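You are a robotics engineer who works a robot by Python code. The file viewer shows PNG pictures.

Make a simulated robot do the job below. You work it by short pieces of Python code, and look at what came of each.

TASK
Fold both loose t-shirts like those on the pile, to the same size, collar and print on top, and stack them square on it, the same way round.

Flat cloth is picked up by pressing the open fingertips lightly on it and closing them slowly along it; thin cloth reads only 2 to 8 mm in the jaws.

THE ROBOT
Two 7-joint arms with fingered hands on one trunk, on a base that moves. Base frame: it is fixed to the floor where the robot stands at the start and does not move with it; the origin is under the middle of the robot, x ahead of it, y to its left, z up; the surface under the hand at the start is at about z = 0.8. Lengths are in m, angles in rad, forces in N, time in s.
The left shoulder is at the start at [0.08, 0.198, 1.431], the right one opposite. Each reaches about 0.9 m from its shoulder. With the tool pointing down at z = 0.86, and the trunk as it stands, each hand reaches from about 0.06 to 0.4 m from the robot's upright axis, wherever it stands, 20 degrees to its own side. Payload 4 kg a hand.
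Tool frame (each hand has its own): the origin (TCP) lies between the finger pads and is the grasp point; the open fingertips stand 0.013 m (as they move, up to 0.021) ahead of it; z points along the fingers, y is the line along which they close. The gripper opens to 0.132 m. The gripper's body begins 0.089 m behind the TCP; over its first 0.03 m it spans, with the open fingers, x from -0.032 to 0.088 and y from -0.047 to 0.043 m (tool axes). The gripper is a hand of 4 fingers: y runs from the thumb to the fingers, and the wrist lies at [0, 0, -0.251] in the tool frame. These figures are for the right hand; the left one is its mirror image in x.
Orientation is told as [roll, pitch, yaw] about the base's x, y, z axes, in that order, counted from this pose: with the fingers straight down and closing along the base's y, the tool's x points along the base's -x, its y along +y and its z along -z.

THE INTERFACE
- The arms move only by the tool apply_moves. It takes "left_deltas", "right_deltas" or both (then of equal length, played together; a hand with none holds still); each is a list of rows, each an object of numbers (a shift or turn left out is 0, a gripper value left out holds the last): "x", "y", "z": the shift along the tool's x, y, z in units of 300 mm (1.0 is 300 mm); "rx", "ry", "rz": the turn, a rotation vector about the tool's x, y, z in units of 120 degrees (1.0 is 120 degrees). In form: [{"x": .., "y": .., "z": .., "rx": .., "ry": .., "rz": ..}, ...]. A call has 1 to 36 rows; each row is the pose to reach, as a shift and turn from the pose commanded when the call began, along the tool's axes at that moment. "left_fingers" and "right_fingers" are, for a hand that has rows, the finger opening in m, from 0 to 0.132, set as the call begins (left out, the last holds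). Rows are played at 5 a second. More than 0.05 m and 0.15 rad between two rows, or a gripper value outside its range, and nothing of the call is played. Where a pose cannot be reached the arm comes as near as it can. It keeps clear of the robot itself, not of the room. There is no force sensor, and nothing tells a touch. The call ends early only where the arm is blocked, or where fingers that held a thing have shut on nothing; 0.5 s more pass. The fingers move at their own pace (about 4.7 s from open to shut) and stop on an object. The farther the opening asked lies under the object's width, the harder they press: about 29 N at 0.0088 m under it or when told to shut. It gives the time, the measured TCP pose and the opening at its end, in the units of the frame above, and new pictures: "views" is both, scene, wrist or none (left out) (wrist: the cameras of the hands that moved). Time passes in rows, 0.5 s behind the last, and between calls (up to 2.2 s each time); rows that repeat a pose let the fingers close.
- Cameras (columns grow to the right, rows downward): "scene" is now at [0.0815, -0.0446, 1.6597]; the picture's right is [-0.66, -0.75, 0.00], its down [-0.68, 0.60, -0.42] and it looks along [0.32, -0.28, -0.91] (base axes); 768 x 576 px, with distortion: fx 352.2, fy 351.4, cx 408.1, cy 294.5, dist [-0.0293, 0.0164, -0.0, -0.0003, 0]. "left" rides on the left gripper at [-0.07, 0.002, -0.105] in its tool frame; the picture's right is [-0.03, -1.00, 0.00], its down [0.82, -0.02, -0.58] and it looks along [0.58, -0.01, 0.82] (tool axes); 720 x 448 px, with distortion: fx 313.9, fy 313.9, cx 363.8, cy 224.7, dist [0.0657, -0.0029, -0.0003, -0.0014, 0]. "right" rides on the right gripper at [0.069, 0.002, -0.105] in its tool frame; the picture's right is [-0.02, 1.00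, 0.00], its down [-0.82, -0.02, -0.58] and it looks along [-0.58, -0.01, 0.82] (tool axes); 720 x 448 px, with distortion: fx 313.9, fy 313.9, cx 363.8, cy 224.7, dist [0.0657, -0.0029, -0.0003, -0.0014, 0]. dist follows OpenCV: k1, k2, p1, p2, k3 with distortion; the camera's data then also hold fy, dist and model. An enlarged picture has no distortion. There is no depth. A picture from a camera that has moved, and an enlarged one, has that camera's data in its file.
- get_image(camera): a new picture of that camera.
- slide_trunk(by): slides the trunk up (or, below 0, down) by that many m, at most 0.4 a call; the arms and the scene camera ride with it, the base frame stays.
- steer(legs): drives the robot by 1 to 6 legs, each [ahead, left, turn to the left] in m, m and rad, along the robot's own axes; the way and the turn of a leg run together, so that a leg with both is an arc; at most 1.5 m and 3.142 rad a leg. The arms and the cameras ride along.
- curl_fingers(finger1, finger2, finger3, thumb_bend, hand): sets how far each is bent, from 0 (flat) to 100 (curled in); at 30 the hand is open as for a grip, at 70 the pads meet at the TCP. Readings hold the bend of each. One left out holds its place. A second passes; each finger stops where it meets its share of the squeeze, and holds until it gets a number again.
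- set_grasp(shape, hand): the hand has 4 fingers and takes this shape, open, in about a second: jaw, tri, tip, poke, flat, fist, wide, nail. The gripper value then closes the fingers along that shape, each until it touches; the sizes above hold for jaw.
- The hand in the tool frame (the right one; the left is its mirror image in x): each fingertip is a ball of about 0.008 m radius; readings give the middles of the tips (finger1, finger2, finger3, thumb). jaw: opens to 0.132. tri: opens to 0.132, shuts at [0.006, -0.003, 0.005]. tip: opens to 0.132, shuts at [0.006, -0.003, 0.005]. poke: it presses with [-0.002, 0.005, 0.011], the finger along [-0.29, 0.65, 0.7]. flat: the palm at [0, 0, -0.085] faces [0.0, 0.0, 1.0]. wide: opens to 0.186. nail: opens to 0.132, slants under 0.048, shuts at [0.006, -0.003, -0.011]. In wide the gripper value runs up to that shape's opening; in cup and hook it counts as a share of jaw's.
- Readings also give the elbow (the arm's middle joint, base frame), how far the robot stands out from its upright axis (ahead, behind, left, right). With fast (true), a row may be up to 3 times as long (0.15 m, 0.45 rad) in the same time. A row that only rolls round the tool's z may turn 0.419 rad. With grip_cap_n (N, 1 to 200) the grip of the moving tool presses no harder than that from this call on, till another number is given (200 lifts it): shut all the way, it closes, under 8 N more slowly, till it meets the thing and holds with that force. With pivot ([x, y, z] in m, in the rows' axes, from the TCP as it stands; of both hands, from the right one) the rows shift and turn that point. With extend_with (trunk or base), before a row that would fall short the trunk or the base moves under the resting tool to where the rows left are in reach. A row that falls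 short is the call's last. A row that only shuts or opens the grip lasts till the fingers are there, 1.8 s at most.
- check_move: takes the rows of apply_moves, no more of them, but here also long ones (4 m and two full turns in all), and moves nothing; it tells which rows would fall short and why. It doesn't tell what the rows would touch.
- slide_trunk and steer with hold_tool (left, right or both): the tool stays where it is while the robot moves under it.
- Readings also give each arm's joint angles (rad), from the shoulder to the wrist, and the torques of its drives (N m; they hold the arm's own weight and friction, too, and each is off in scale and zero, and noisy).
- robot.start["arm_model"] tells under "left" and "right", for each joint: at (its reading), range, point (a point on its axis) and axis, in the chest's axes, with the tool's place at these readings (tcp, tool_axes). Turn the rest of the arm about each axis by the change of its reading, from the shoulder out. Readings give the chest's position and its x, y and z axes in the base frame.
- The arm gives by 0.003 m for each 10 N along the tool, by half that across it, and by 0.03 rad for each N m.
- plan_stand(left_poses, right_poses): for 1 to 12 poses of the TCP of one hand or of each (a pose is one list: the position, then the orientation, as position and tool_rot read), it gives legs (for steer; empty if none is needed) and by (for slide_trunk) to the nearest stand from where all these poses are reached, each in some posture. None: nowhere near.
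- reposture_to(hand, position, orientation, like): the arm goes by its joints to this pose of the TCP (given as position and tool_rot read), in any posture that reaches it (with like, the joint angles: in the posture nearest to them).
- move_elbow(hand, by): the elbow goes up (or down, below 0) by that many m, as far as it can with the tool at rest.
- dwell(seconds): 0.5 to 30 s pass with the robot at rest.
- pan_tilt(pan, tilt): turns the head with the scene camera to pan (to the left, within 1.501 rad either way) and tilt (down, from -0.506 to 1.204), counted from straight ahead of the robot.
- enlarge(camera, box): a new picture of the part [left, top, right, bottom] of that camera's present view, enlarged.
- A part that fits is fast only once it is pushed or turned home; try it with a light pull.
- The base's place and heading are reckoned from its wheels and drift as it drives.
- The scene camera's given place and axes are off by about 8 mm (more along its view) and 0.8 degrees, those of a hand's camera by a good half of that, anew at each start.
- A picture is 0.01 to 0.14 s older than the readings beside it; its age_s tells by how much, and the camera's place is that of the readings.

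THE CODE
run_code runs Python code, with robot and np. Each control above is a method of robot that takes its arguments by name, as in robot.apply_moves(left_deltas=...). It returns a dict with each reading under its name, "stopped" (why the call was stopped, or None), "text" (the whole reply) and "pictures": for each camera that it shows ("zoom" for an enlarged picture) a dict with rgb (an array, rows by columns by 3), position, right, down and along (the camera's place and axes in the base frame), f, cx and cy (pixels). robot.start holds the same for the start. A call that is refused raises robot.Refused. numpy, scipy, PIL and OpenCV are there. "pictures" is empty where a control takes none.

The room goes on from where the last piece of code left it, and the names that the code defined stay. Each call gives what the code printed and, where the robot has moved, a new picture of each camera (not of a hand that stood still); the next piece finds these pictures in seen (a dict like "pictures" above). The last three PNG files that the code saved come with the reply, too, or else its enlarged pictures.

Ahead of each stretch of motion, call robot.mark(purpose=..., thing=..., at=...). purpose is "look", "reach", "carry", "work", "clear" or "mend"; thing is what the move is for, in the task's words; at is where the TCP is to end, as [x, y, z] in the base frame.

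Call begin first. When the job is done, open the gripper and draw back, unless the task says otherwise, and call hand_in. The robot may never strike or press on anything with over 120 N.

Request:
begin()

```text
The code runs in /workdir/runs/start0.
time: 0.0
left_position: [0.4514, -0.0842, 0.9994]
left_tool_rot: [-0.002, 0.002, 0.002]
left_gripper_width: 0.132
left_shape: jaw
left_bend: [30.0, 30.0, 30.0, 30.0]
left_fingertips: [[-0.0175, 0.0739, 0.0058], [0.0184, 0.0739, 0.0051], [0.0182, -0.0735, 0.0049], [-0.0179, -0.0737, 0.0049]]
left_joint angles: [-0.648, 0.044, 0.878, 0.969, 2.218, 2.421, -1.845]
left_joint torques: [0.28, 11.27, 13.69, 9.75, -0.13, -0.04, 0.04]
left_elbow: [0.21, 0.099, 1.19]
right_position: [0.3421, -0.3912, 1.046]
right_tool_rot: [0.0, 0.002, 0.0]
right_gripper_width: 0.132
right_shape: jaw
right_bend: [30.0, 30.0, 30.0, 30.0]
right_fingertips: [[0.0175, 0.0744, 0.005], [-0.0174, 0.0738, 0.0054], [-0.0178, -0.0743, 0.0046], [0.0177, -0.0733, 0.0044]]
right_joint angles: [0.635, -0.714, 1.466, 1.243, 2.033, 2.653, -0.175]
right_joint torques: [0.05, 6.7, 9.22, 6.27, 0.0, -0.07, 0.15]
right_elbow: [0.105, -0.216, 1.206]
trunk travel left (down, up): [-0.84, 0.0]
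robot x, y, heading: [-0.0033, 0.003, 0.005]
stands out: [0.55, 0.28, 0.29, 0.47]
chest position: [0.0022, -0.0016, 1.4304]
chest axes: [[1.0, 0.0, -0.0016], [0.0, 1.0, 0.0011], [0.0016, -0.0011, 1.0]]
head pan, tilt: [-0.717, 1.136]
at 0 s; pictures: scene, right, left
```

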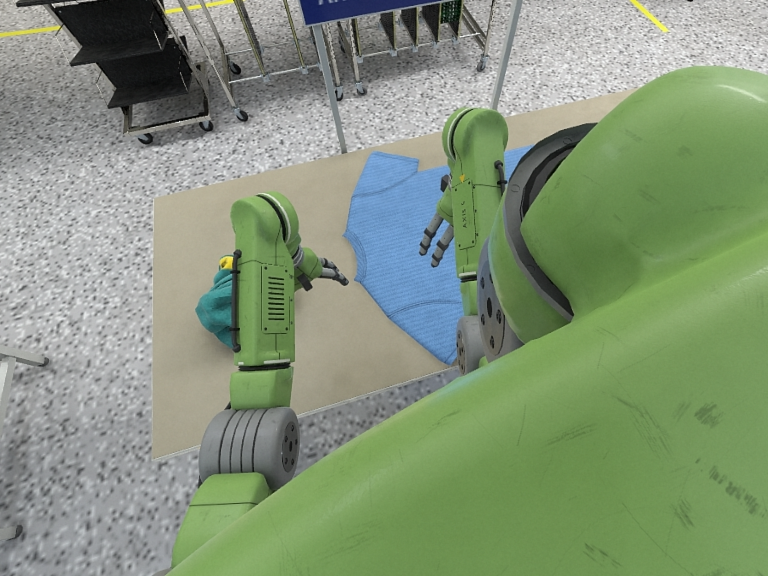

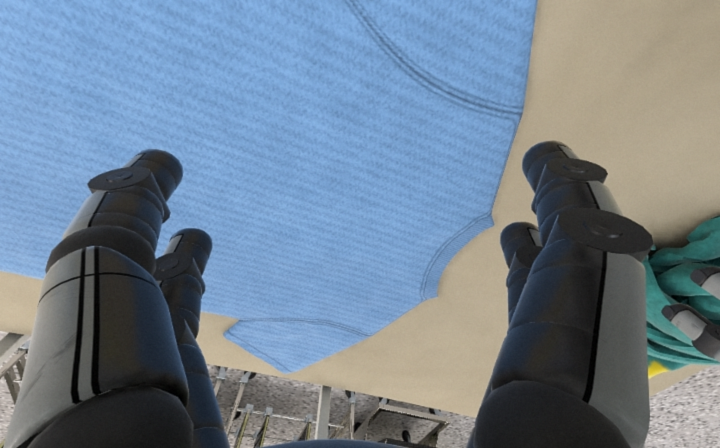

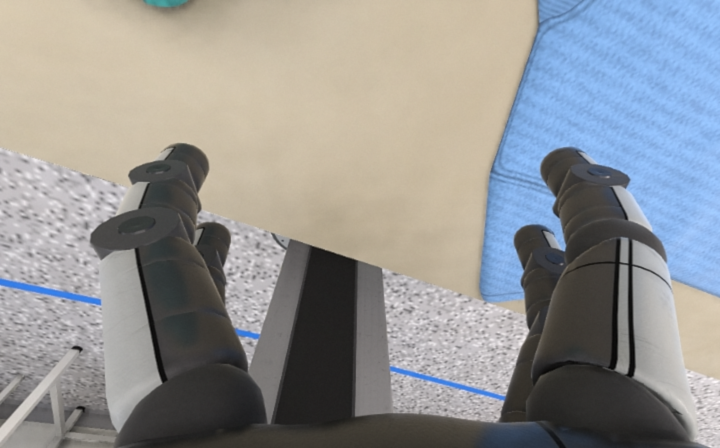

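```python
print({k:(v if k!='pictures' else list(v.keys())) for k,v in robot.start.items() if k!='text'})
for k,v in robot.start['pictures'].items():
    print(k,{a:b for a,b in v.items() if a!='rgb'})
print([m for m in dir(robot) if not m.startswith('_')])
```

```text
{'stopped': None, 'time': 0.0, 'left_position': [0.4514, -0.0842, 0.9994], 'left_tool_rot': [-0.002, 0.002, 0.002], 'left_gripper_width': 0.132, 'left_shape': 'jaw', 'left_bend': [30.0, 30.0, 30.0, 30.0], 'left_fingertips': [[-0.0175, 0.0739, 0.0058], [0.0184, 0.0739, 0.0051], [0.0182, -0.0735, 0.0049], [-0.0179, -0.0737, 0.0049]], 'left_joint angles': [-0.648, 0.044, 0.878, 0.969, 2.218, 2.421, -1.845], 'left_joint torques': [0.28, 11.27, 13.69, 9.75, -0.13, -0.04, 0.04], 'left_elbow': [0.21, 0.099, 1.19], 'right_position': [0.3421, -0.3912, 1.046], 'right_tool_rot': [0.0, 0.002, 0.0], 'right_gripper_width': 0.132, 'right_shape': 'jaw', 'right_bend': [30.0, 30.0, 30.0, 30.0], 'right_fingertips': [[0.0175, 0.0744, 0.005], [-0.0174, 0.0738, 0.0054], [-0.0178, -0.0743, 0.0046], [0.0177, -0.0733, 0.0044]], 'right_joint angles': [0.635, -0.714, 1.466, 1.243, 2.033, 2.653, -0.175], 'right_joint torques': [0.05, 6.7, 9.22, 6.27, 0.0, -0.07, 0.15], 'right_elbow': [0.105, -0.216, 1.206], 'trunk travel left (down, up)': [-0.84, 0.0], 'robot x, y, heading': [-0.0033, 0.003, 0.005], 'stands out': [0.55, 0.28, 0.29, 0.47], 'chest position': [0.0022, -0.0016, 1.4304], 'chest axes': [[1.0, 0.0, -0.0016], [0.0, 1.0, 0.0011], [0.0016, -0.0011, 1.0]], 'head pan, tilt': [-0.717, 1.136], 'pictures': ['scene', 'right', 'left'], 'arm_model': {'left': {'at': [-0.64822, 0.04416, 0.87825, 0.96796, 2.21866, 2.42042, -1.84499], 'range': [[-1.8675, 1.8675], [-1.15192, 2.16421], [-0.45379, 1.65806], [0.03491, 2.56563], [-2.86234, 2.86234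], [-2.86234, 2.86234], [-3.00197, 3.00197]], 'point': [[0.0776, 0.1992, 0.1001], [0.0778, 0.1991, 0.0], [0.0839, 0.1945, -0.1677], [0.2081, 0.1004, -0.2401], [0.291, 0.0376, -0.2435], [0.448, -0.0812, -0.1779], [0.4481, -0.0814, -0.2479]], 'axis': [[-0.0016, 0.0011, 1.0], [-0.6037, -0.7972, -0.0001], [-0.6037, -0.7972, -0.0001], [-0.6037, -0.7972, -0.0001], [-0.7564, 0.5728, -0.3159], [-0.2367, 0.8348, 0.4971], [-0.0014, 0.0033, 1.0]], 'slides': [False, False, False, False, False, False, False], 'tcp': [0.4483, -0.082, -0.4293], 'tool_axes': [[-1.0, -0.0019, -0.0013], [-0.0019, 1.0, -0.0032], [0.0014, -0.0033, -1.0]]}, 'right': {'at': [0.63617, -0.71436, 1.4666, 1.24267, 2.03278, 2.65273, -0.17471], 'range': [[-1.8675, 1.8675], [-1.15192, 2.16421], [-0.45379, 1.65806], [0.03491, 2.56563], [-2.86234, 2.86234], [-2.86234, 2.86234], [-3.00197, 3.00197]], 'point': [[0.0776, -0.1958, 0.1005], [0.0778, -0.1959, 0.0005], [-0.0105, -0.1307, -0.1266], [0.1031, -0.2146, -0.2243], [0.1866, -0.2763, -0.2168], [0.3386, -0.3885, -0.131], [0.3386, -0.3886, -0.201]], 'axis': [[0.0016, -0.0011, -1.0], [-0.5941, -0.8044, 0.0], [-0.5941, -0.8044, 0.0], [-0.5941, -0.8044, 0.0], [0.7324, -0.541, 0.4134], [0.8534, -0.1505, -0.499], [0.0011, -0.0014, -1.0]], 'slides': [False, False, False, False, False, False, False], 'tcp': [0.3388, -0.3889, -0.3823], 'tool_axes': [[-1.0, -0.0008, -0.0011], [-0.0008, 1.0, -0.0014], [0.0011, -0.0014, -1.0]]}}}
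scene {'position': array([ 0.0815, -0.0446,  1.6597]), 'right': array([-6.580e-01, -7.531e-01,  2.000e-04]), 'down': array([-0.6836,  0.5972, -0.4196]), 'along': array([ 0.3159, -0.2762, -0.9077]), 'f': 352.2, 'cx': 408.1, 'cy': 294.5, 'fy': 351.4, 'dist': array([-0.0293,  0.0164, -0.    , -0.0003,  0.    ]), 'model': 'radial', 'age_s': 0.08}
right {'position': array([ 0.2725, -0.3898,  1.1504]), 'right': array([ 2.370e-02,  9.997e-01, -1.000e-04]), 'down': array([ 0.817 , -0.0193,  0.5762]), 'along': array([ 0.5761, -0.0137, -0.8173]), 'f': 313.9, 'cx': 363.8, 'cy': 224.7, 'fy': 313.9, 'dist': array([ 0.0657, -0.0029, -0.0003, -0.0014,  0.    ]), 'model': 'radial', 'age_s': 0.094}
left {'position': array([ 0.5212, -0.0829,  1.1033]), 'right': array([ 0.0282, -0.9996,  0.0016]), 'down': array([-0.8152, -0.0221,  0.5788]), 'along': array([-0.5785, -0.0176, -0.8155]), 'f': 313.9, 'cx': 363.8, 'cy': 224.7, 'fy': 313.9, 'dist': array([ 0.0657, -0.0029, -0.0003, -0.0014,  0.    ]), 'model': 'radial', 'age_s': 0.074}
['Refused', 'start']
at 0 s; pictures: none, as the robot has not moved
```

```python
from PIL import Image
import cv2
def save(p,name):
    Image.fromarray(p['rgb']).save(name)
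robot.mark(purpose="look", thing="the table with t-shirts and pile", at=[0.4514,-0.0842,0.9994])
r=robot.pan_tilt(pan=0.2, tilt=1.0)
P1=r['pictures']['scene']; save(P1,'a1.png')
print(r['text'])
```

```text
time: 1.6
left_position: [0.4514, -0.0843, 0.9994]
left_tool_rot: [0.0, 0.003, 0.002]
left_gripper_width: 0.132
left_shape: jaw
left_bend: [30.0, 30.0, 30.0, 30.0]
left_fingertips: [[-0.0175, 0.0739, 0.0058], [0.0184, 0.0739, 0.0051], [0.0182, -0.0735, 0.0049], [-0.0179, -0.0737, 0.0049]]
left_joint angles: [-0.649, 0.045, 0.878, 0.965, 2.218, 2.421, -1.845]
left_joint torques: [0.37, 10.88, 13.79, 9.62, -0.09, 0.01, 0.04]
left_elbow: [0.21, 0.099, 1.19]
right_position: [0.3417, -0.391, 1.0461]
right_tool_rot: [0.002, 0.004, 0.0]
right_gripper_width: 0.132
right_shape: jaw
right_bend: [30.0, 30.0, 30.0, 30.0]
right_fingertips: [[0.0175, 0.0744, 0.005], [-0.0174, 0.0738, 0.0054], [-0.0178, -0.0743, 0.0046], [0.0177, -0.0733, 0.0044]]
right_joint angles: [0.637, -0.716, 1.47, 1.241, 2.032, 2.655, -0.176]
right_joint torques: [0.02, 6.95, 9.24, 6.24, -0.02, -0.08, 0.12]
right_elbow: [0.105, -0.216, 1.206]
trunk travel left (down, up): [-0.84, 0.0]
robot x, y, heading: [-0.0033, 0.003, 0.005]
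stands out: [0.55, 0.28, 0.29, 0.47]
chest position: [0.0022, -0.0016, 1.4304]
chest axes: [[1.0, 0.0, -0.0016], [0.0, 1.0, 0.0011], [0.0016, -0.0011, 1.0]]
head pan, tilt: [0.202, 1.0]
at 2 s; pictures: scene, a1.png
```

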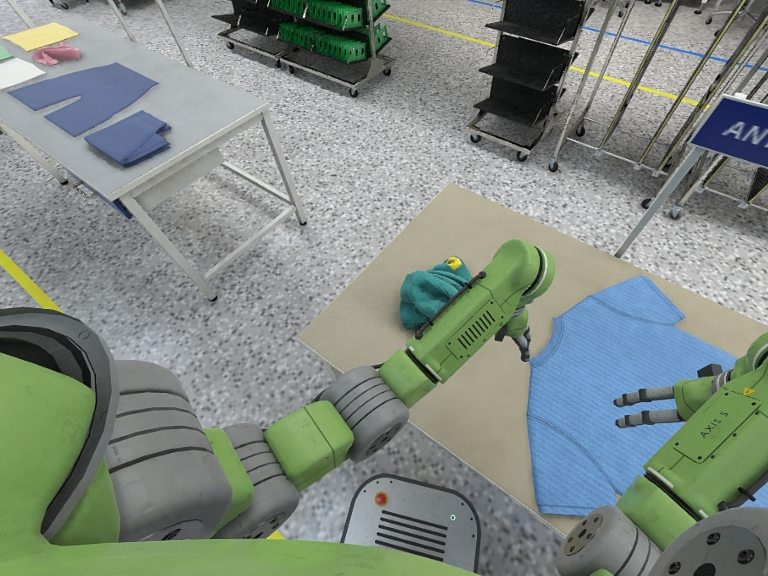

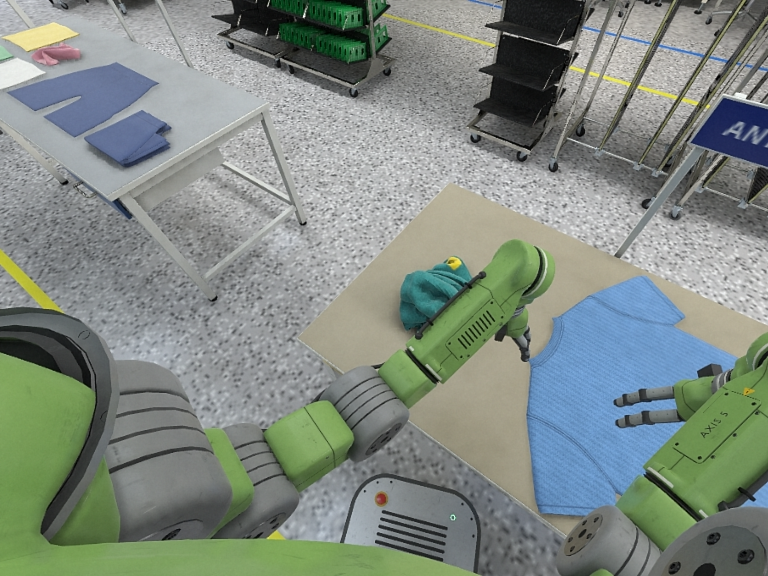

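```python
r=robot.pan_tilt(pan=-1.25, tilt=0.8)
P2=r['pictures']['scene']
print({a:b for a,b in P2.items() if a!='rgb'})
```

```text
{'position': array([ 0.0603, -0.0853,  1.6856]), 'right': array([-0.9491, -0.3149,  0.0011]), 'down': array([-0.2271,  0.682 , -0.6952]), 'along': array([ 0.2182, -0.6601, -0.7188]), 'f': 352.2, 'cx': 408.1, 'cy': 294.5, 'fy': 351.4, 'dist': array([-0.0293,  0.0164, -0.    , -0.0003,  0.    ]), 'model': 'radial', 'age_s': 0.097}
at 4 s; pictures: scene
```

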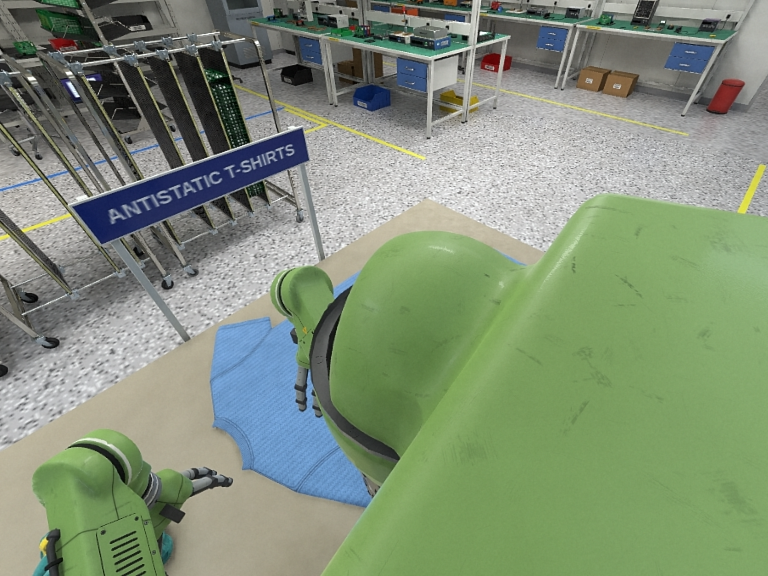

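```python
def KD(p):
    K=np.array([[p['f'],0,p['cx']],[0,p.get('fy',p['f']),p['cy']],[0,0,1.]])
    D=np.array(p.get('dist',np.zeros(5)),float)
    return K,D
def Rcam(p): return np.array([p['right'],p['down'],p['along']],float).T
def ray(p,uv):
    K,D=KD(p)
    n=cv2.undistortPoints(np.array(uv,float).reshape(-1,1,2),K,D).reshape(-1,2)
    d=np.c_[n,np.ones(len(n))]@Rcam(p).T
    return d
def px2w(p,uv,z=0.8):
    d=ray(p,uv); o=np.array(p['position'])
    t=(z-o[2])/d[:,2]
    return o+d*t[:,None]
def w2px(p,X):
    K,D=KD(p)
    X=np.array(X,float).reshape(-1,3)
    c=(X-np.array(p['position']))@Rcam(p)
    zc=np.maximum(c[:,2],1e-4)
    x=c[:,0]/zc;y=c[:,1]/zc
    r2=x*x+y*y
    k=1+D[0]*r2+D[1]*r2*r2+D[4]*r2**3
    xd=x*k+2*D[2]*x*y+D[3]*(r2+2*x*x); yd=y*k+D[2]*(r2+2*y*y)+2*D[3]*x*y
    uv=np.c_[K[0,0]*xd+K[0,2],K[1,1]*yd+K[1,2]]
    uv[(c[:,2]<0.01)|(r2>4)]=-1e4
    return uv
def tri(ps,uvs):
    A=np.zeros((3,3));b=np.zeros(3)
    for p,uv in zip(ps,uvs):
        d=ray(p,[uv])[0];d/=np.linalg.norm(d);M=np.eye(3)-np.outer(d,d)
        A+=M;b+=M@np.array(p['position'])
    return np.linalg.solve(A,b)
P0=robot.start['pictures']['scene'];L0=robot.start['pictures']['left'];R0=robot.start['pictures']['right']
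print('corners P0',px2w(P0,[[154,198],[152,460],[640,88],[455,367]]))
print('corners P1',px2w(P1,[[451,183],[297,338],[768,321],[560,533]]))
print('corner P2',px2w(P2,[[429,198],[540,251],[0,452]]))
print('shirt P0',px2w(P0,[[344,235],[358,282],[372,152],[419,159],[418,172],[450,365]]))
print('shirt P1',px2w(P1,[[554,318],[530,361],[644,276],[685,316],[674,326],[539,513]]))
print('tri collar', tri([P0,P1,R0],[[344,235],[554,318],[437,296]]), tri([P0,P1,R0],[[358,282],[530,361],[494,224]]))
print('tri sleeve', tri([P0,P1,R0],[[372,152],[644,276],[290,372]]), tri([P0,P1,R0],[[419,159],[685,316],[223,334]]))
print('tri near sleeve', tri([P1,L0],[[539,513],[483,300]]))
```

```text
corners P0 [[ 1.15253778  0.07202059  0.8       ]
 [ 0.44946078  0.39217774  0.8       ]
 [ 0.45246614 -1.52783751  0.8       ]
 [ 0.15655718 -0.26354059  0.8       ]]
corners P1 [[ 1.16250566  0.06895932  0.8       ]
 [ 0.45259869  0.39425792  0.8       ]
 [ 0.76681877 -0.88888942  0.8       ]
 [ 0.14084085 -0.29792507  0.8       ]]
corner P2 [[ 0.43683909 -1.54041815  0.8       ]
 [-0.09473095 -1.2952163   0.8       ]
 [ 1.10666278 -0.07349867  0.8       ]]
shirt P0 [[ 0.64853461 -0.29145203  0.8       ]
 [ 0.49929278 -0.22782158  0.8       ]
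 [ 0.85408182 -0.56032814  0.8       ]
 [ 0.72762369 -0.65699453  0.8       ]
 [ 0.68756591 -0.61669224  0.8       ]
 [ 0.16826013 -0.25774331  0.8       ]]
shirt P1 [[ 0.65596595 -0.29325135  0.8       ]
 [ 0.51158823 -0.22892316  0.8       ]
 [ 0.86130722 -0.5684266   0.8       ]
 [ 0.73719729 -0.66225624  0.8       ]
 [ 0.69687844 -0.62473776  0.8       ]
 [ 0.16826179 -0.25513312  0.8       ]]
tri collar [ 0.64059682 -0.28651993  0.81893363] [ 0.50314326 -0.22636205  0.81387186]
tri sleeve [ 0.82934789 -0.54227034  0.83000741] [ 0.70515146 -0.62966558  0.83544843]
tri near sleeve [ 0.16994553 -0.2623871   0.79018546]
at 4 s; pictures: none, as the robot has not moved
```

```python
print(px2w(P2,[[520,262]],0.83))
print('base plate', [px2w(P1,[[382,473],[470,500],[350,495],[343,540],[480,570]],z) for z in (0.2,0.3)])
a=robot.enlarge(camera='left',box=[180,180,540,448])
b=robot.enlarge(camera='right',box=[540,170,720,420])
im=Image.fromarray(P1['rgb']).crop((280,230,560,576)).resize((840,1038),Image.LANCZOS); im.save('c.png')
save(a['pictures']['zoom'],'a.png'); save(b['pictures']['zoom'],'b.png')
```

```text
[[-0.02249325 -1.16308532  0.83      ]]
base plate [array([[ 0.22575123,  0.13981212,  0.2       ],
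       [ 0.2030522 , -0.19410037,  0.2       ],
       [ 0.13138525,  0.23690492,  0.2       ],
       [-0.00486804,  0.2216487 ,  0.2       ],
       [ 0.00695526, -0.24918186,  0.2       ]]), array([[ 0.21762823,  0.13120176,  0.3       ],
       [ 0.19647409, -0.17998478,  0.3       ],
       [ 0.12968476,  0.22168645,  0.3       ],
       [ 0.00270482,  0.20746856,  0.3       ],
       [ 0.01372343, -0.23131744,  0.3       ]])]
at 4 s; pictures: c.png, a.png, b.png
```

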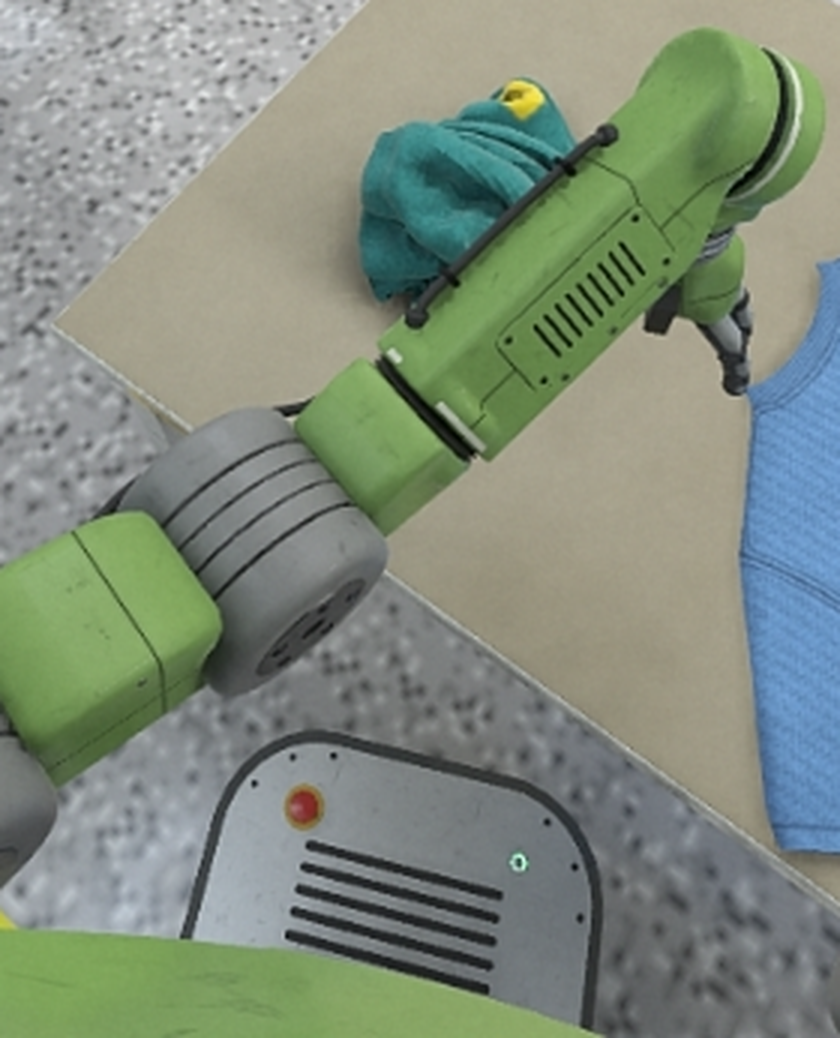

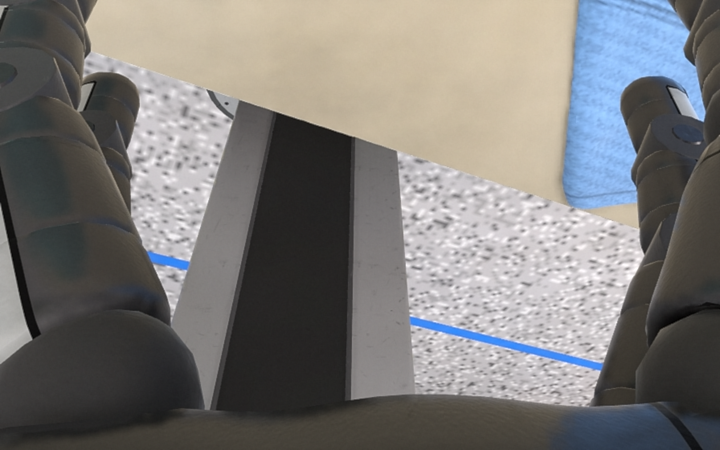

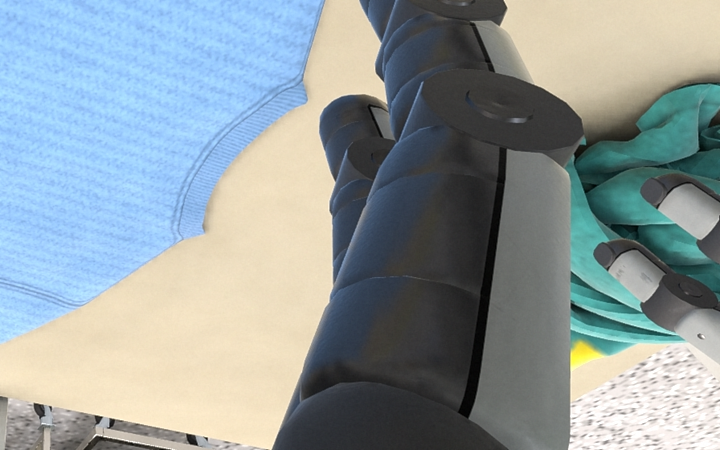

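```python
from scipy.spatial.transform import Rotation as Rot, Slerp
TH=-0.425; TA=np.array([0.451,0.393,0.0])
def Rz(a): return Rot.from_euler('z',a).as_matrix()
def T2B(p): return np.array(p,float)@Rz(TH).T+TA
def B2T(p): return (np.array(p,float)-TA)@Rz(TH)
S=dict(r)
def base_T():
    x,y,h=S['robot x, y, heading']; p=B2T([x,y,0]); return np.array([p[0],p[1],h-TH])
def arc_leg(u,v,h):
    b=base_T(); d=np.array([u-b[0],v-b[1],0]); dh=h-b[2]
    k=1 if abs(dh)<1e-6 else (dh/2)/np.sin(dh/2)
    l=Rz(-(b[2]+dh/2))@d*k
    return [float(l[0]),float(l[1]),float(dh)]
print(base_T())
leg=arc_leg(-0.25,-1.15,0); print(leg)
robot.mark(purpose="look", thing="the pile of folded t-shirts", at=list(T2B([0.09,-1.54,1.046])))
r=robot.pan_tilt(pan=-0.2,tilt=1.0)
r=robot.steer(legs=[leg]); S=dict(r)
print(r['text']); print(base_T())
```

```text
[-0.25307979 -0.54262244  0.43      ]
[-0.12755398588396816, -0.5986520743492536, -0.43]
time: 10.5
left_position: [0.1296, -0.8232, 0.9995]
left_tool_rot: [0.0, 0.002, -0.408]
left_gripper_width: 0.132
left_shape: jaw
left_bend: [30.0, 30.0, 30.0, 30.0]
left_fingertips: [[-0.0175, 0.0739, 0.0058], [0.0184, 0.0739, 0.0051], [0.0182, -0.0735, 0.0049], [-0.0179, -0.0737, 0.0049]]
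left_joint angles: [-0.649, 0.033, 0.916, 0.937, 2.222, 2.416, -1.841]
left_joint torques: [1.05, 10.98, 14.14, 9.66, -0.06, 0.02, -0.01]
left_elbow: [-0.018, -0.559, 1.191]
right_position: [-0.093, -1.0612, 1.046]
right_tool_rot: [0.002, 0.002, -0.408]
right_gripper_width: 0.132
right_shape: jaw
right_bend: [30.0, 30.0, 30.0, 30.0]
right_fingertips: [[0.0175, 0.0744, 0.005], [-0.0174, 0.0738, 0.0054], [-0.0178, -0.0743, 0.0046], [0.0177, -0.0733, 0.0044]]
right_joint angles: [0.637, -0.672, 1.405, 1.297, 1.943, 2.756, -0.265]
right_joint torques: [-0.5, 6.86, 9.26, 6.28, -0.06, 0.01, 0.15]
right_elbow: [-0.238, -0.809, 1.196]
trunk travel left (down, up): [-0.837, 0.003]
robot x, y, heading: [-0.2486, -0.5673, -0.409]
stands out: [0.55, 0.28, 0.29, 0.48]
chest position: [-0.2496, -0.5687, 1.4275]
chest axes: [[0.9173, -0.3982, -0.0014], [0.3982, 0.9173, 0.0017], [0.0006, -0.0021, 1.0]]
head pan, tilt: [-0.199, 1.002]
[-0.24141105 -1.16333011  0.016     ]
at 10 s; pictures: scene, right, left
```

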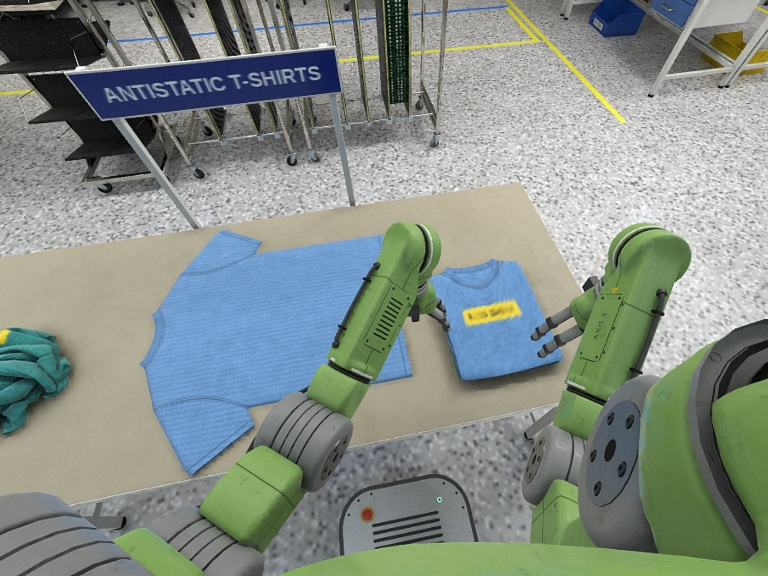

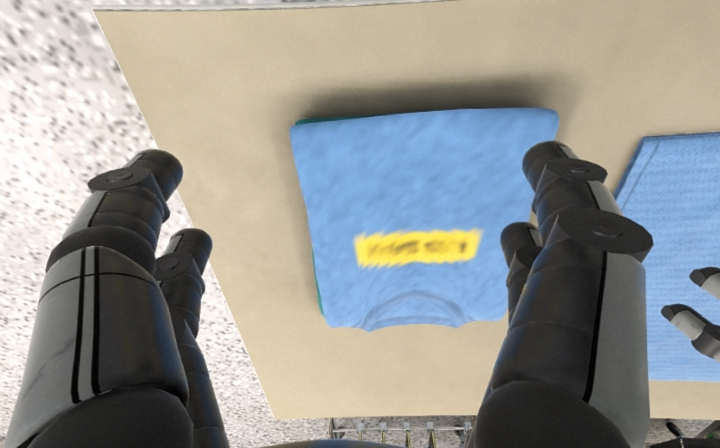

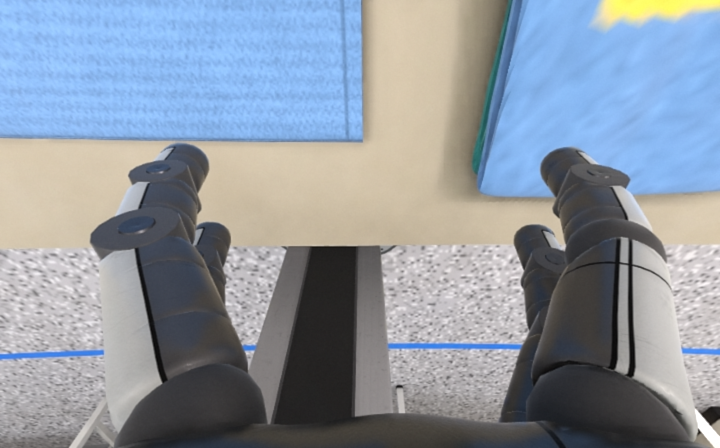

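```python
P3=seen['scene'];R3=seen['right'];L3=seen['left']
def ortho(p,urange=(-0.1,0.9),vrange=(0.1,-1.85),res=0.0015,z=0.8,grid=0.1,name=None,marks=None):
    us=np.arange(urange[1],urange[0],-res); vs=np.arange(vrange[0],vrange[1],-res)
    U,V=np.meshgrid(us,vs,indexing='ij')
    X=T2B(np.c_[U.ravel(),V.ravel(),np.full(U.size,z)])
    uv=w2px(p,X).astype(np.float32)
    im=cv2.remap(p['rgb'],uv[:,0].reshape(U.shape),uv[:,1].reshape(U.shape),cv2.INTER_CUBIC)
    im=np.ascontiguousarray(im)
    if grid:
        ov=im.copy()
        for u in np.arange(np.ceil(urange[0]/grid)*grid,urange[1],grid):
            y=int(round((urange[1]-u)/res)); cv2.line(ov,(0,y),(im.shape[1],y),(255,0,0),1); cv2.putText(im,'%.2f'%u,(2,y-2),0,0.4,(255,0,0),1); cv2.putText(ov,'%.2f'%u,(2,y-2),0,0.4,(255,0,0),1)
        for v in np.arange(np.ceil(vrange[1]/grid)*grid,vrange[0],grid):
            x=int(round((vrange[0]-v)/res)); cv2.line(ov,(x,0),(x,im.shape[0]),(255,0,0),1); cv2.putText(im,'%.2f'%v,(x+2,12),0,0.4,(255,0,0),1); cv2.putText(ov,'%.2f'%v,(x+2,12),0,0.4,(255,0,0),1)
        im=cv2.addWeighted(im,0.7,ov,0.3,0)
    if marks is not None:
        for m in marks: cv2.circle(im,(int(round((vrange[0]-m[1])/res)),int(round((urange[1]-m[0])/res))),4,(255,0,255),1)
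    if name: Image.fromarray(im).save(name)
    return im
ortho(P3,name='o.png')
Z1=robot.enlarge(camera='scene',box=[410,240,600,400])['pictures']['zoom']; save(Z1,'z1.png')
Z2=robot.enlarge(camera='left',box=[420,0,720,210])['pictures']['zoom']; save(Z2,'z2.png')
print({a:b for a,b in Z1.items() if a!='rgb'},Z1['rgb'].shape)
```

```text
{'position': array([-0.1602, -0.6241,  1.6662]), 'right': array([-0.5718, -0.8204, -0.0014]), 'down': array([-0.6912,  0.4827, -0.5378]), 'along': array([ 0.4419, -0.3066, -0.8431]), 'f': 1253.5, 'cx': 35.8, 'cy': 195.9, 'age_s': 0.093} (576, 768, 3)
at 10 s; pictures: o.png, z1.png, z2.png
```

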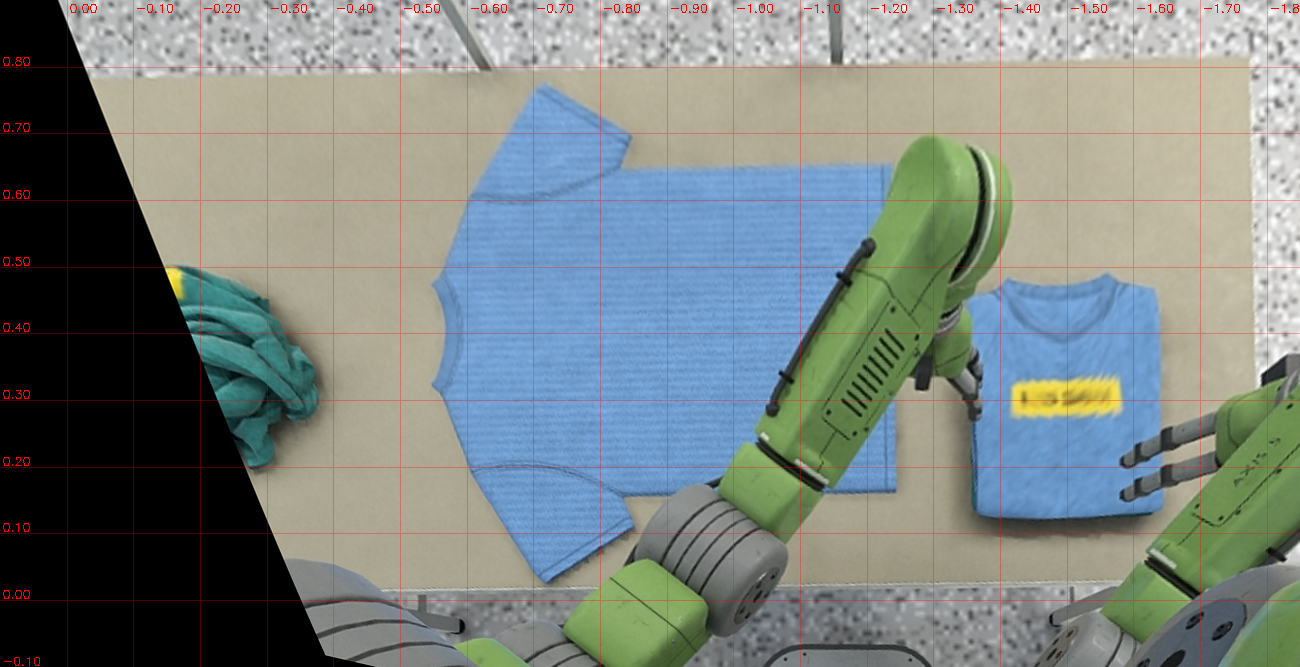

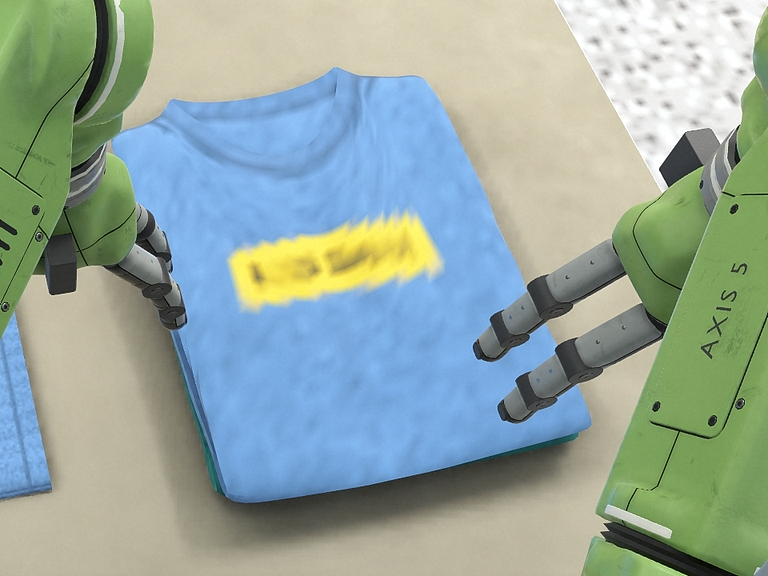

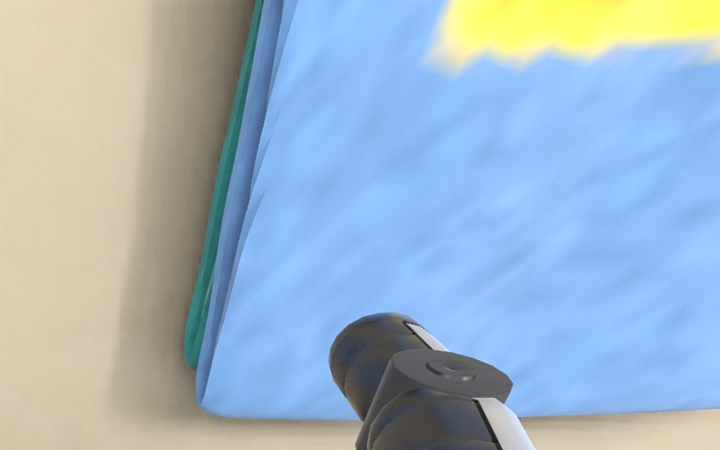

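```python
def crop(p,box,k=4,name='c.png',step=10):
    im=Image.fromarray(p['rgb']).crop(box).resize(((box[2]-box[0])*k,(box[3]-box[1])*k),Image.LANCZOS)
    a=np.array(im)
    for x in range((box[0]//step+1)*step,box[2],step):
        X=int((x-box[0]+0.5)*k); cv2.line(a,(X,0),(X,5),(255,0,0),1)
        if x%(step*5)==0: cv2.putText(a,str(x),(X-12,16),0,0.4,(255,0,0),1)
    for y in range((box[1]//step+1)*step,box[3],step):
        Y=int((y-box[1]+0.5)*k); cv2.line(a,(0,Y),(5,Y),(255,0,0),1)
        if y%(step*5)==0: cv2.putText(a,str(y),(7,Y+4),0,0.4,(255,0,0),1)
    Image.fromarray(a).save(name)
np.set_printoptions(precision=4,suppress=True,linewidth=150)
def t3(ps,uvs):
    X=tri(ps,uvs); return B2T(X), [np.round(w2px(p,X)[0]-np.array(uv),1).tolist() for p,uv in zip(ps,uvs)]
print('near-left top',t3([Z1,R3,L3],[[230,500],[557,111],[481,193]]))
print('near-right top',t3([Z1,R3],[[591,429],[291,127]]))
print('far-right top',t3([Z1,R3],[[424,78],[331,326]]))
print('collar L',t3([Z1,R3],[[174,100],[459,327]]))
print('collar R',t3([Z1,R3],[[336,68],[369,331]]))
print('hem near',t3([Z1,R3,L3],[[51,491],[643,137],[363,142]]))
print('table far right',t3([P3,R3],[[521,183],[274,417]]))
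ortho(R3,urange=(-0.05,0.6),vrange=(-1.15,-1.85),res=0.001,z=0.84,grid=0.05,name='o.png')
ortho(Z1,urange=(-0.05,0.6),vrange=(-1.15,-1.85),res=0.001,z=0.84,grid=0.05,name='o2.png');
```

```text
near-left top (array([ 0.1249, -1.3613,  0.8269]), [[-1.4, -5.8], [-1.2, -2.9], [-1.3, 1.3]])
near-right top (array([ 0.1262, -1.619 ,  0.8442]), [[-2.5, -10.5], [-0.3, -8.0]])
far-right top (array([ 0.4213, -1.6005,  0.8594]), [[-1.3, 1.5], [-0.8, 0.8]])
collar L (array([ 0.4537, -1.403 ,  0.8367]), [[-0.3, 0.7], [-0.2, 0.3]])
collar R (array([ 0.4601, -1.5438,  0.8389]), [[-0.2, 0.3], [-0.1, 0.1]])
hem near (array([ 0.1633, -1.2429,  0.7988]), [[-1.9, -5.3], [0.4, -3.3], [0.5, 0.6]])
table far right (array([ 0.784 , -1.7554,  0.8192]), [[-1.5, 1.1], [-2.6, 2.0]])
at 10 s; pictures: o.png, o2.png
```

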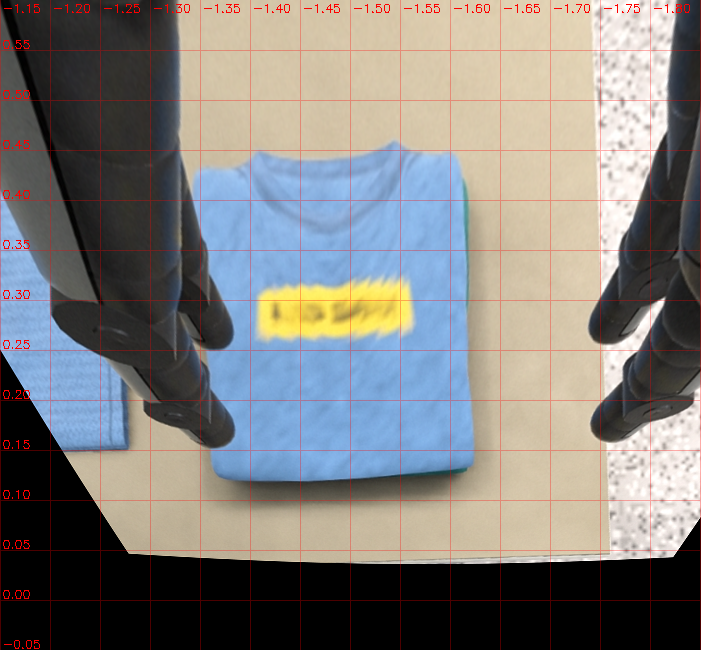

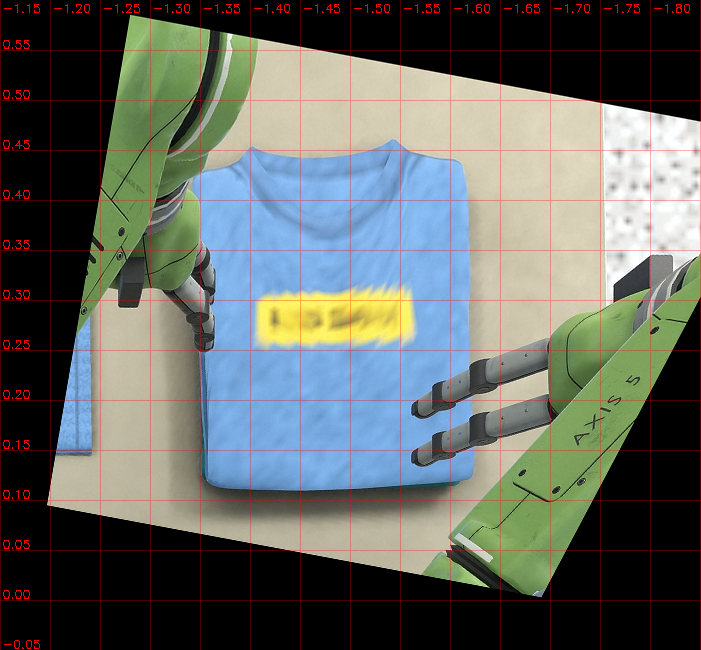

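```python
import time
from scipy.optimize import least_squares
AM=robot.start['arm_model']
R0m=np.diag([-1.,1,-1])
def rpy2R(rpy): return Rot.from_euler('xyz',rpy).as_matrix()@R0m
def R2rpy(R): return Rot.from_matrix(R@R0m.T).as_euler('xyz')
def rod(a,t):
    K=np.array([[0,-a[2],a[1]],[a[2],0,-a[0]],[-a[1],a[0],0]]); return np.eye(3)+np.sin(t)*K+(1-np.cos(t))*K@K
AMp={h:dict(at=np.array(m['at']),pt=np.array(m['point']),ax=np.array(m['axis'])/np.linalg.norm(m['axis'],axis=1)[:,None],tcp=np.array(m['tcp']),R=np.array(m['tool_axes']).T,rg=np.array(m['range'])) for h,m in AM.items()}
def fk(h,q,full=False):
    m=AMp[h];R=np.eye(3);t=np.zeros(3);pts=[];axs=[]
    for i in range(7):
        pts.append(R@m['pt'][i]+t);axs.append(R@m['ax'][i])
        Ri=rod(m['ax'][i],q[i]-m['at'][i]); t=t+R@(m['pt'][i]-Ri@m['pt'][i]); R=R@Ri
    p=R@m['tcp']+t; Rt=R@m['R']
    return (p,Rt,np.array(pts),np.array(axs)) if full else (p,Rt)
def ik(h,p,R,q0,it=60,mar=0.03):
    m=AMp[h];q=np.array(q0,float);lo=m['rg'][:,0]+mar;hi=m['rg'][:,1]-mar
    for k in range(it):
        pp,RR,pts,axs=fk(h,q,True)
        e=np.r_[p-pp,0.3*Rot.from_matrix(R@RR.T).as_rotvec()]
        if np.linalg.norm(e)<3e-4: break
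        J=np.r_[np.cross(axs,pp-pts).T,0.3*axs.T]
        for _ in range(3):
            dq=J.T@np.linalg.solve(J@J.T+1e-4*np.eye(6),e)
            bad=((q<=lo+1e-6)&(dq<0))|((q>=hi-1e-6)&(dq>0))
            if not bad.any(): break
            J[:,bad]=0
        dq*=min(1,0.3/(np.abs(dq).max()+1e-9))
        q=np.clip(q+dq,lo,hi)
    return q,np.linalg.norm(e)
for h in ('left','right'):
    p,R=fk(h,S[h+'_joint angles']); C=np.array(S['chest axes']).T
    print(h,C@p+S['chest position'],S[h+'_position'],R2rpy(C@R),S[h+'_tool_rot'])
    p,R=fk(h,S[h+'_joint angles']); C=np.array(S['chest axes'])
    print(h,C@p+S['chest position'])
print('feet',B2T(px2w(P3,[[124,520],[80,515],[528,436],[555,410]],0.03)))
print('base',B2T(px2w(P3,[[360,490],[440,474],[340,530],[478,520]],0.25))-np.r_[base_T()[:2],0])
print('table',B2T(px2w(P3,[[100,497],[550,404],[0,256],[521,183]],0.8)))
Z3=robot.enlarge(camera='scene',box=[480,370,600,460])['pictures']['zoom']; save(Z3,'z1.png')
Z4=robot.enlarge(camera='scene',box=[40,460,160,550])['pictures']['zoom']; save(Z4,'z2.png')
```

```text
left [ 0.1283 -0.8215  1.0002] [0.1296, -0.8232, 0.9995] [-0.0004  0.0018 -0.4077] [0.0, 0.002, -0.408]
left [ 0.1945 -0.4665  1.0014]
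right [-0.0941 -1.0595  1.047 ] [-0.093, -1.0612, 1.046] [ 0.0015  0.0009 -0.4095] [0.002, 0.002, -0.408]
right [ 0.2164 -0.7912  1.0492]
feet [[ 0.0546 -0.0719  0.03  ]
 [ 0.1054  0.1021  0.03  ]
 [ 0.0633 -1.7512  0.03  ]
 [ 0.1473 -1.9137  0.03  ]]
base [[ 0.2146  0.1393  0.25  ]
 [ 0.2128 -0.151   0.25  ]
 [ 0.108   0.2189  0.25  ]
 [ 0.0506 -0.2458  0.25  ]]
table [[ 0.018  -0.5316  0.8   ]
 [ 0.0293 -1.5615  0.8   ]
 [ 0.7863 -0.0329  0.8   ]
 [ 0.8094 -1.7761  0.8   ]]
at 10 s; pictures: z1.png, z2.png
```

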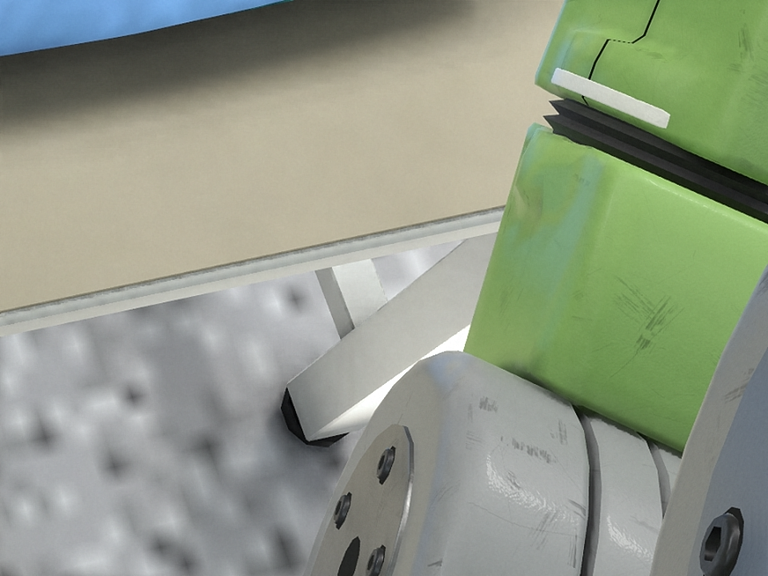

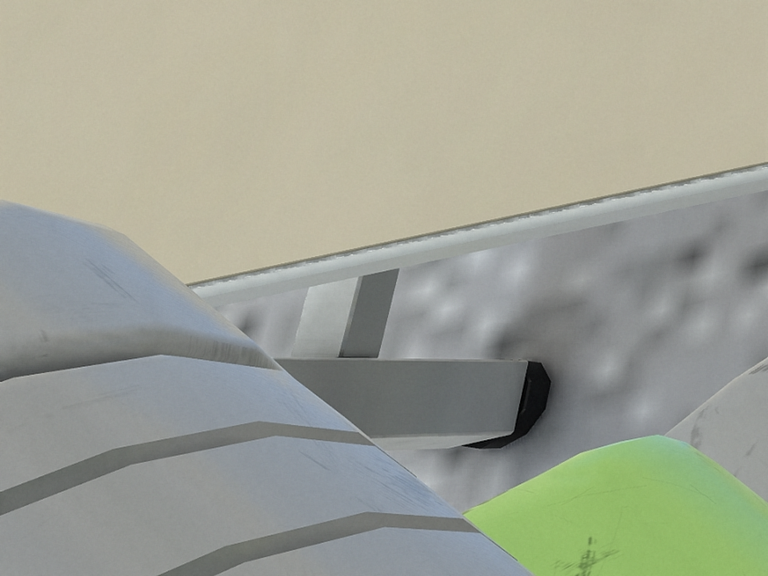

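```python
def toRobot(X):
    x,y,h=S['robot x, y, heading']; return (np.array(X)-[x,y,0])@Rz(h)
o=toRobot(L3['position']); h=S['robot x, y, heading'][2]
for nm,uv in dict(l=[[288,250],[250,400]],r=[[381,250],[391,400]],sl=[[309,250],[273,410]],sr=[[356,250],[353,410]]).items():
    d=ray(L3,uv)@Rz(h); print(nm,d[:,1]/-d[:,0])
print(o)
crop(L3,(220,220,420,448),4,'c.png')
def TR(yaw=0,tilt=0,tdir=0):
    """tool rotation in the table frame: yaw about z, then fingers leaned by tilt toward table-frame direction tdir"""
    ax=np.array([np.sin(tdir),-np.cos(tdir),0.])
    return Rot.from_rotvec(ax*tilt).as_matrix()@Rz(yaw)@R0m
print(TR(0,0.3,0)[:,2])
def ikT(h,p,R,base,cz,q0):
    pc=(np.array(p)-[base[0],base[1],cz])@Rz(base[2]); Rc=Rz(base[2]).T@R
    return ik(h,pc,Rc,q0)
qL=np.array(S['left_joint angles']);qR=np.array(S['right_joint angles'])
for cz in (1.43,1.33,1.25,1.18,1.1):
    out=[]
    for tilt in (0,0.3):
        ok=[]
        q=qR.copy()
        for x in np.r_[np.arange(0.35,0.05,-0.025)]:
            q2,e=ikT('right',[x,-0.25,0.812],TR(np.pi/2,tilt,0),(0,0,0),cz,q)
            if e<2e-3: ok.append(x);q=q2
        q=qR.copy()
        for x in np.r_[np.arange(0.35,0.95,0.025)]:
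            q2,e=ikT('right',[x,-0.25,0.812],TR(np.pi/2,tilt,0),(0,0,0),cz,q)
            if e<2e-3: ok.append(x);q=q2
        out.append((round(min(ok),3),round(max(ok),3),q.round(2)) if ok else None)
    print(cz,out)
```

```text
l [0.3415 0.3139]
r [-0.1129 -0.1112]
sl [0.2405 0.2389]
sr [0.0108 0.004 ]
[ 0.519  -0.0832  1.1035]
[ 0.2955  0.     -0.9553]
1.43 [(np.float64(0.075), np.float64(0.6), array([ 0.1 ,  0.73,  0.05,  0.4 ,  2.74,  1.4 , -0.5 ])), (np.float64(0.075), np.float64(0.625), array([ 0.11,  0.43,  0.09,  0.84,  2.83,  1.25, -0.47]))]
1.33 [(np.float64(0.075), np.float64(0.65), array([ 0.09,  0.79,  0.2 ,  0.4 ,  2.64,  1.67, -0.6 ])), (np.float64(0.25), np.float64(0.725), array([ 0.09,  0.87,  0.07,  0.43,  2.83,  1.25, -0.45]))]
1.25 [(np.float64(0.125), np.float64(0.675), array([ 0.09,  0.85,  0.33,  0.36,  2.55,  1.86, -0.68])), (np.float64(0.2), np.float64(0.75), array([ 0.09,  0.89,  0.2 ,  0.43,  2.75,  1.46, -0.52]))]
1.18 [(np.float64(0.3), np.float64(0.7), array([ 0.09,  1.06,  0.22,  0.33,  2.49,  1.98, -0.74])), (np.float64(0.225), np.float64(0.775), array([ 0.09,  1.09,  0.17,  0.32,  2.72,  1.52, -0.53]))]
1.1 [(np.float64(0.525), np.float64(0.7), array([ 0.09,  1.07,  0.33,  0.4 ,  2.32,  2.27, -0.91])), (np.float64(0.3), np.float64(0.775), array([ 0.09,  1.07,  0.32,  0.39,  2.61,  1.78, -0.64]))]
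at 10 s; pictures: c.png
```

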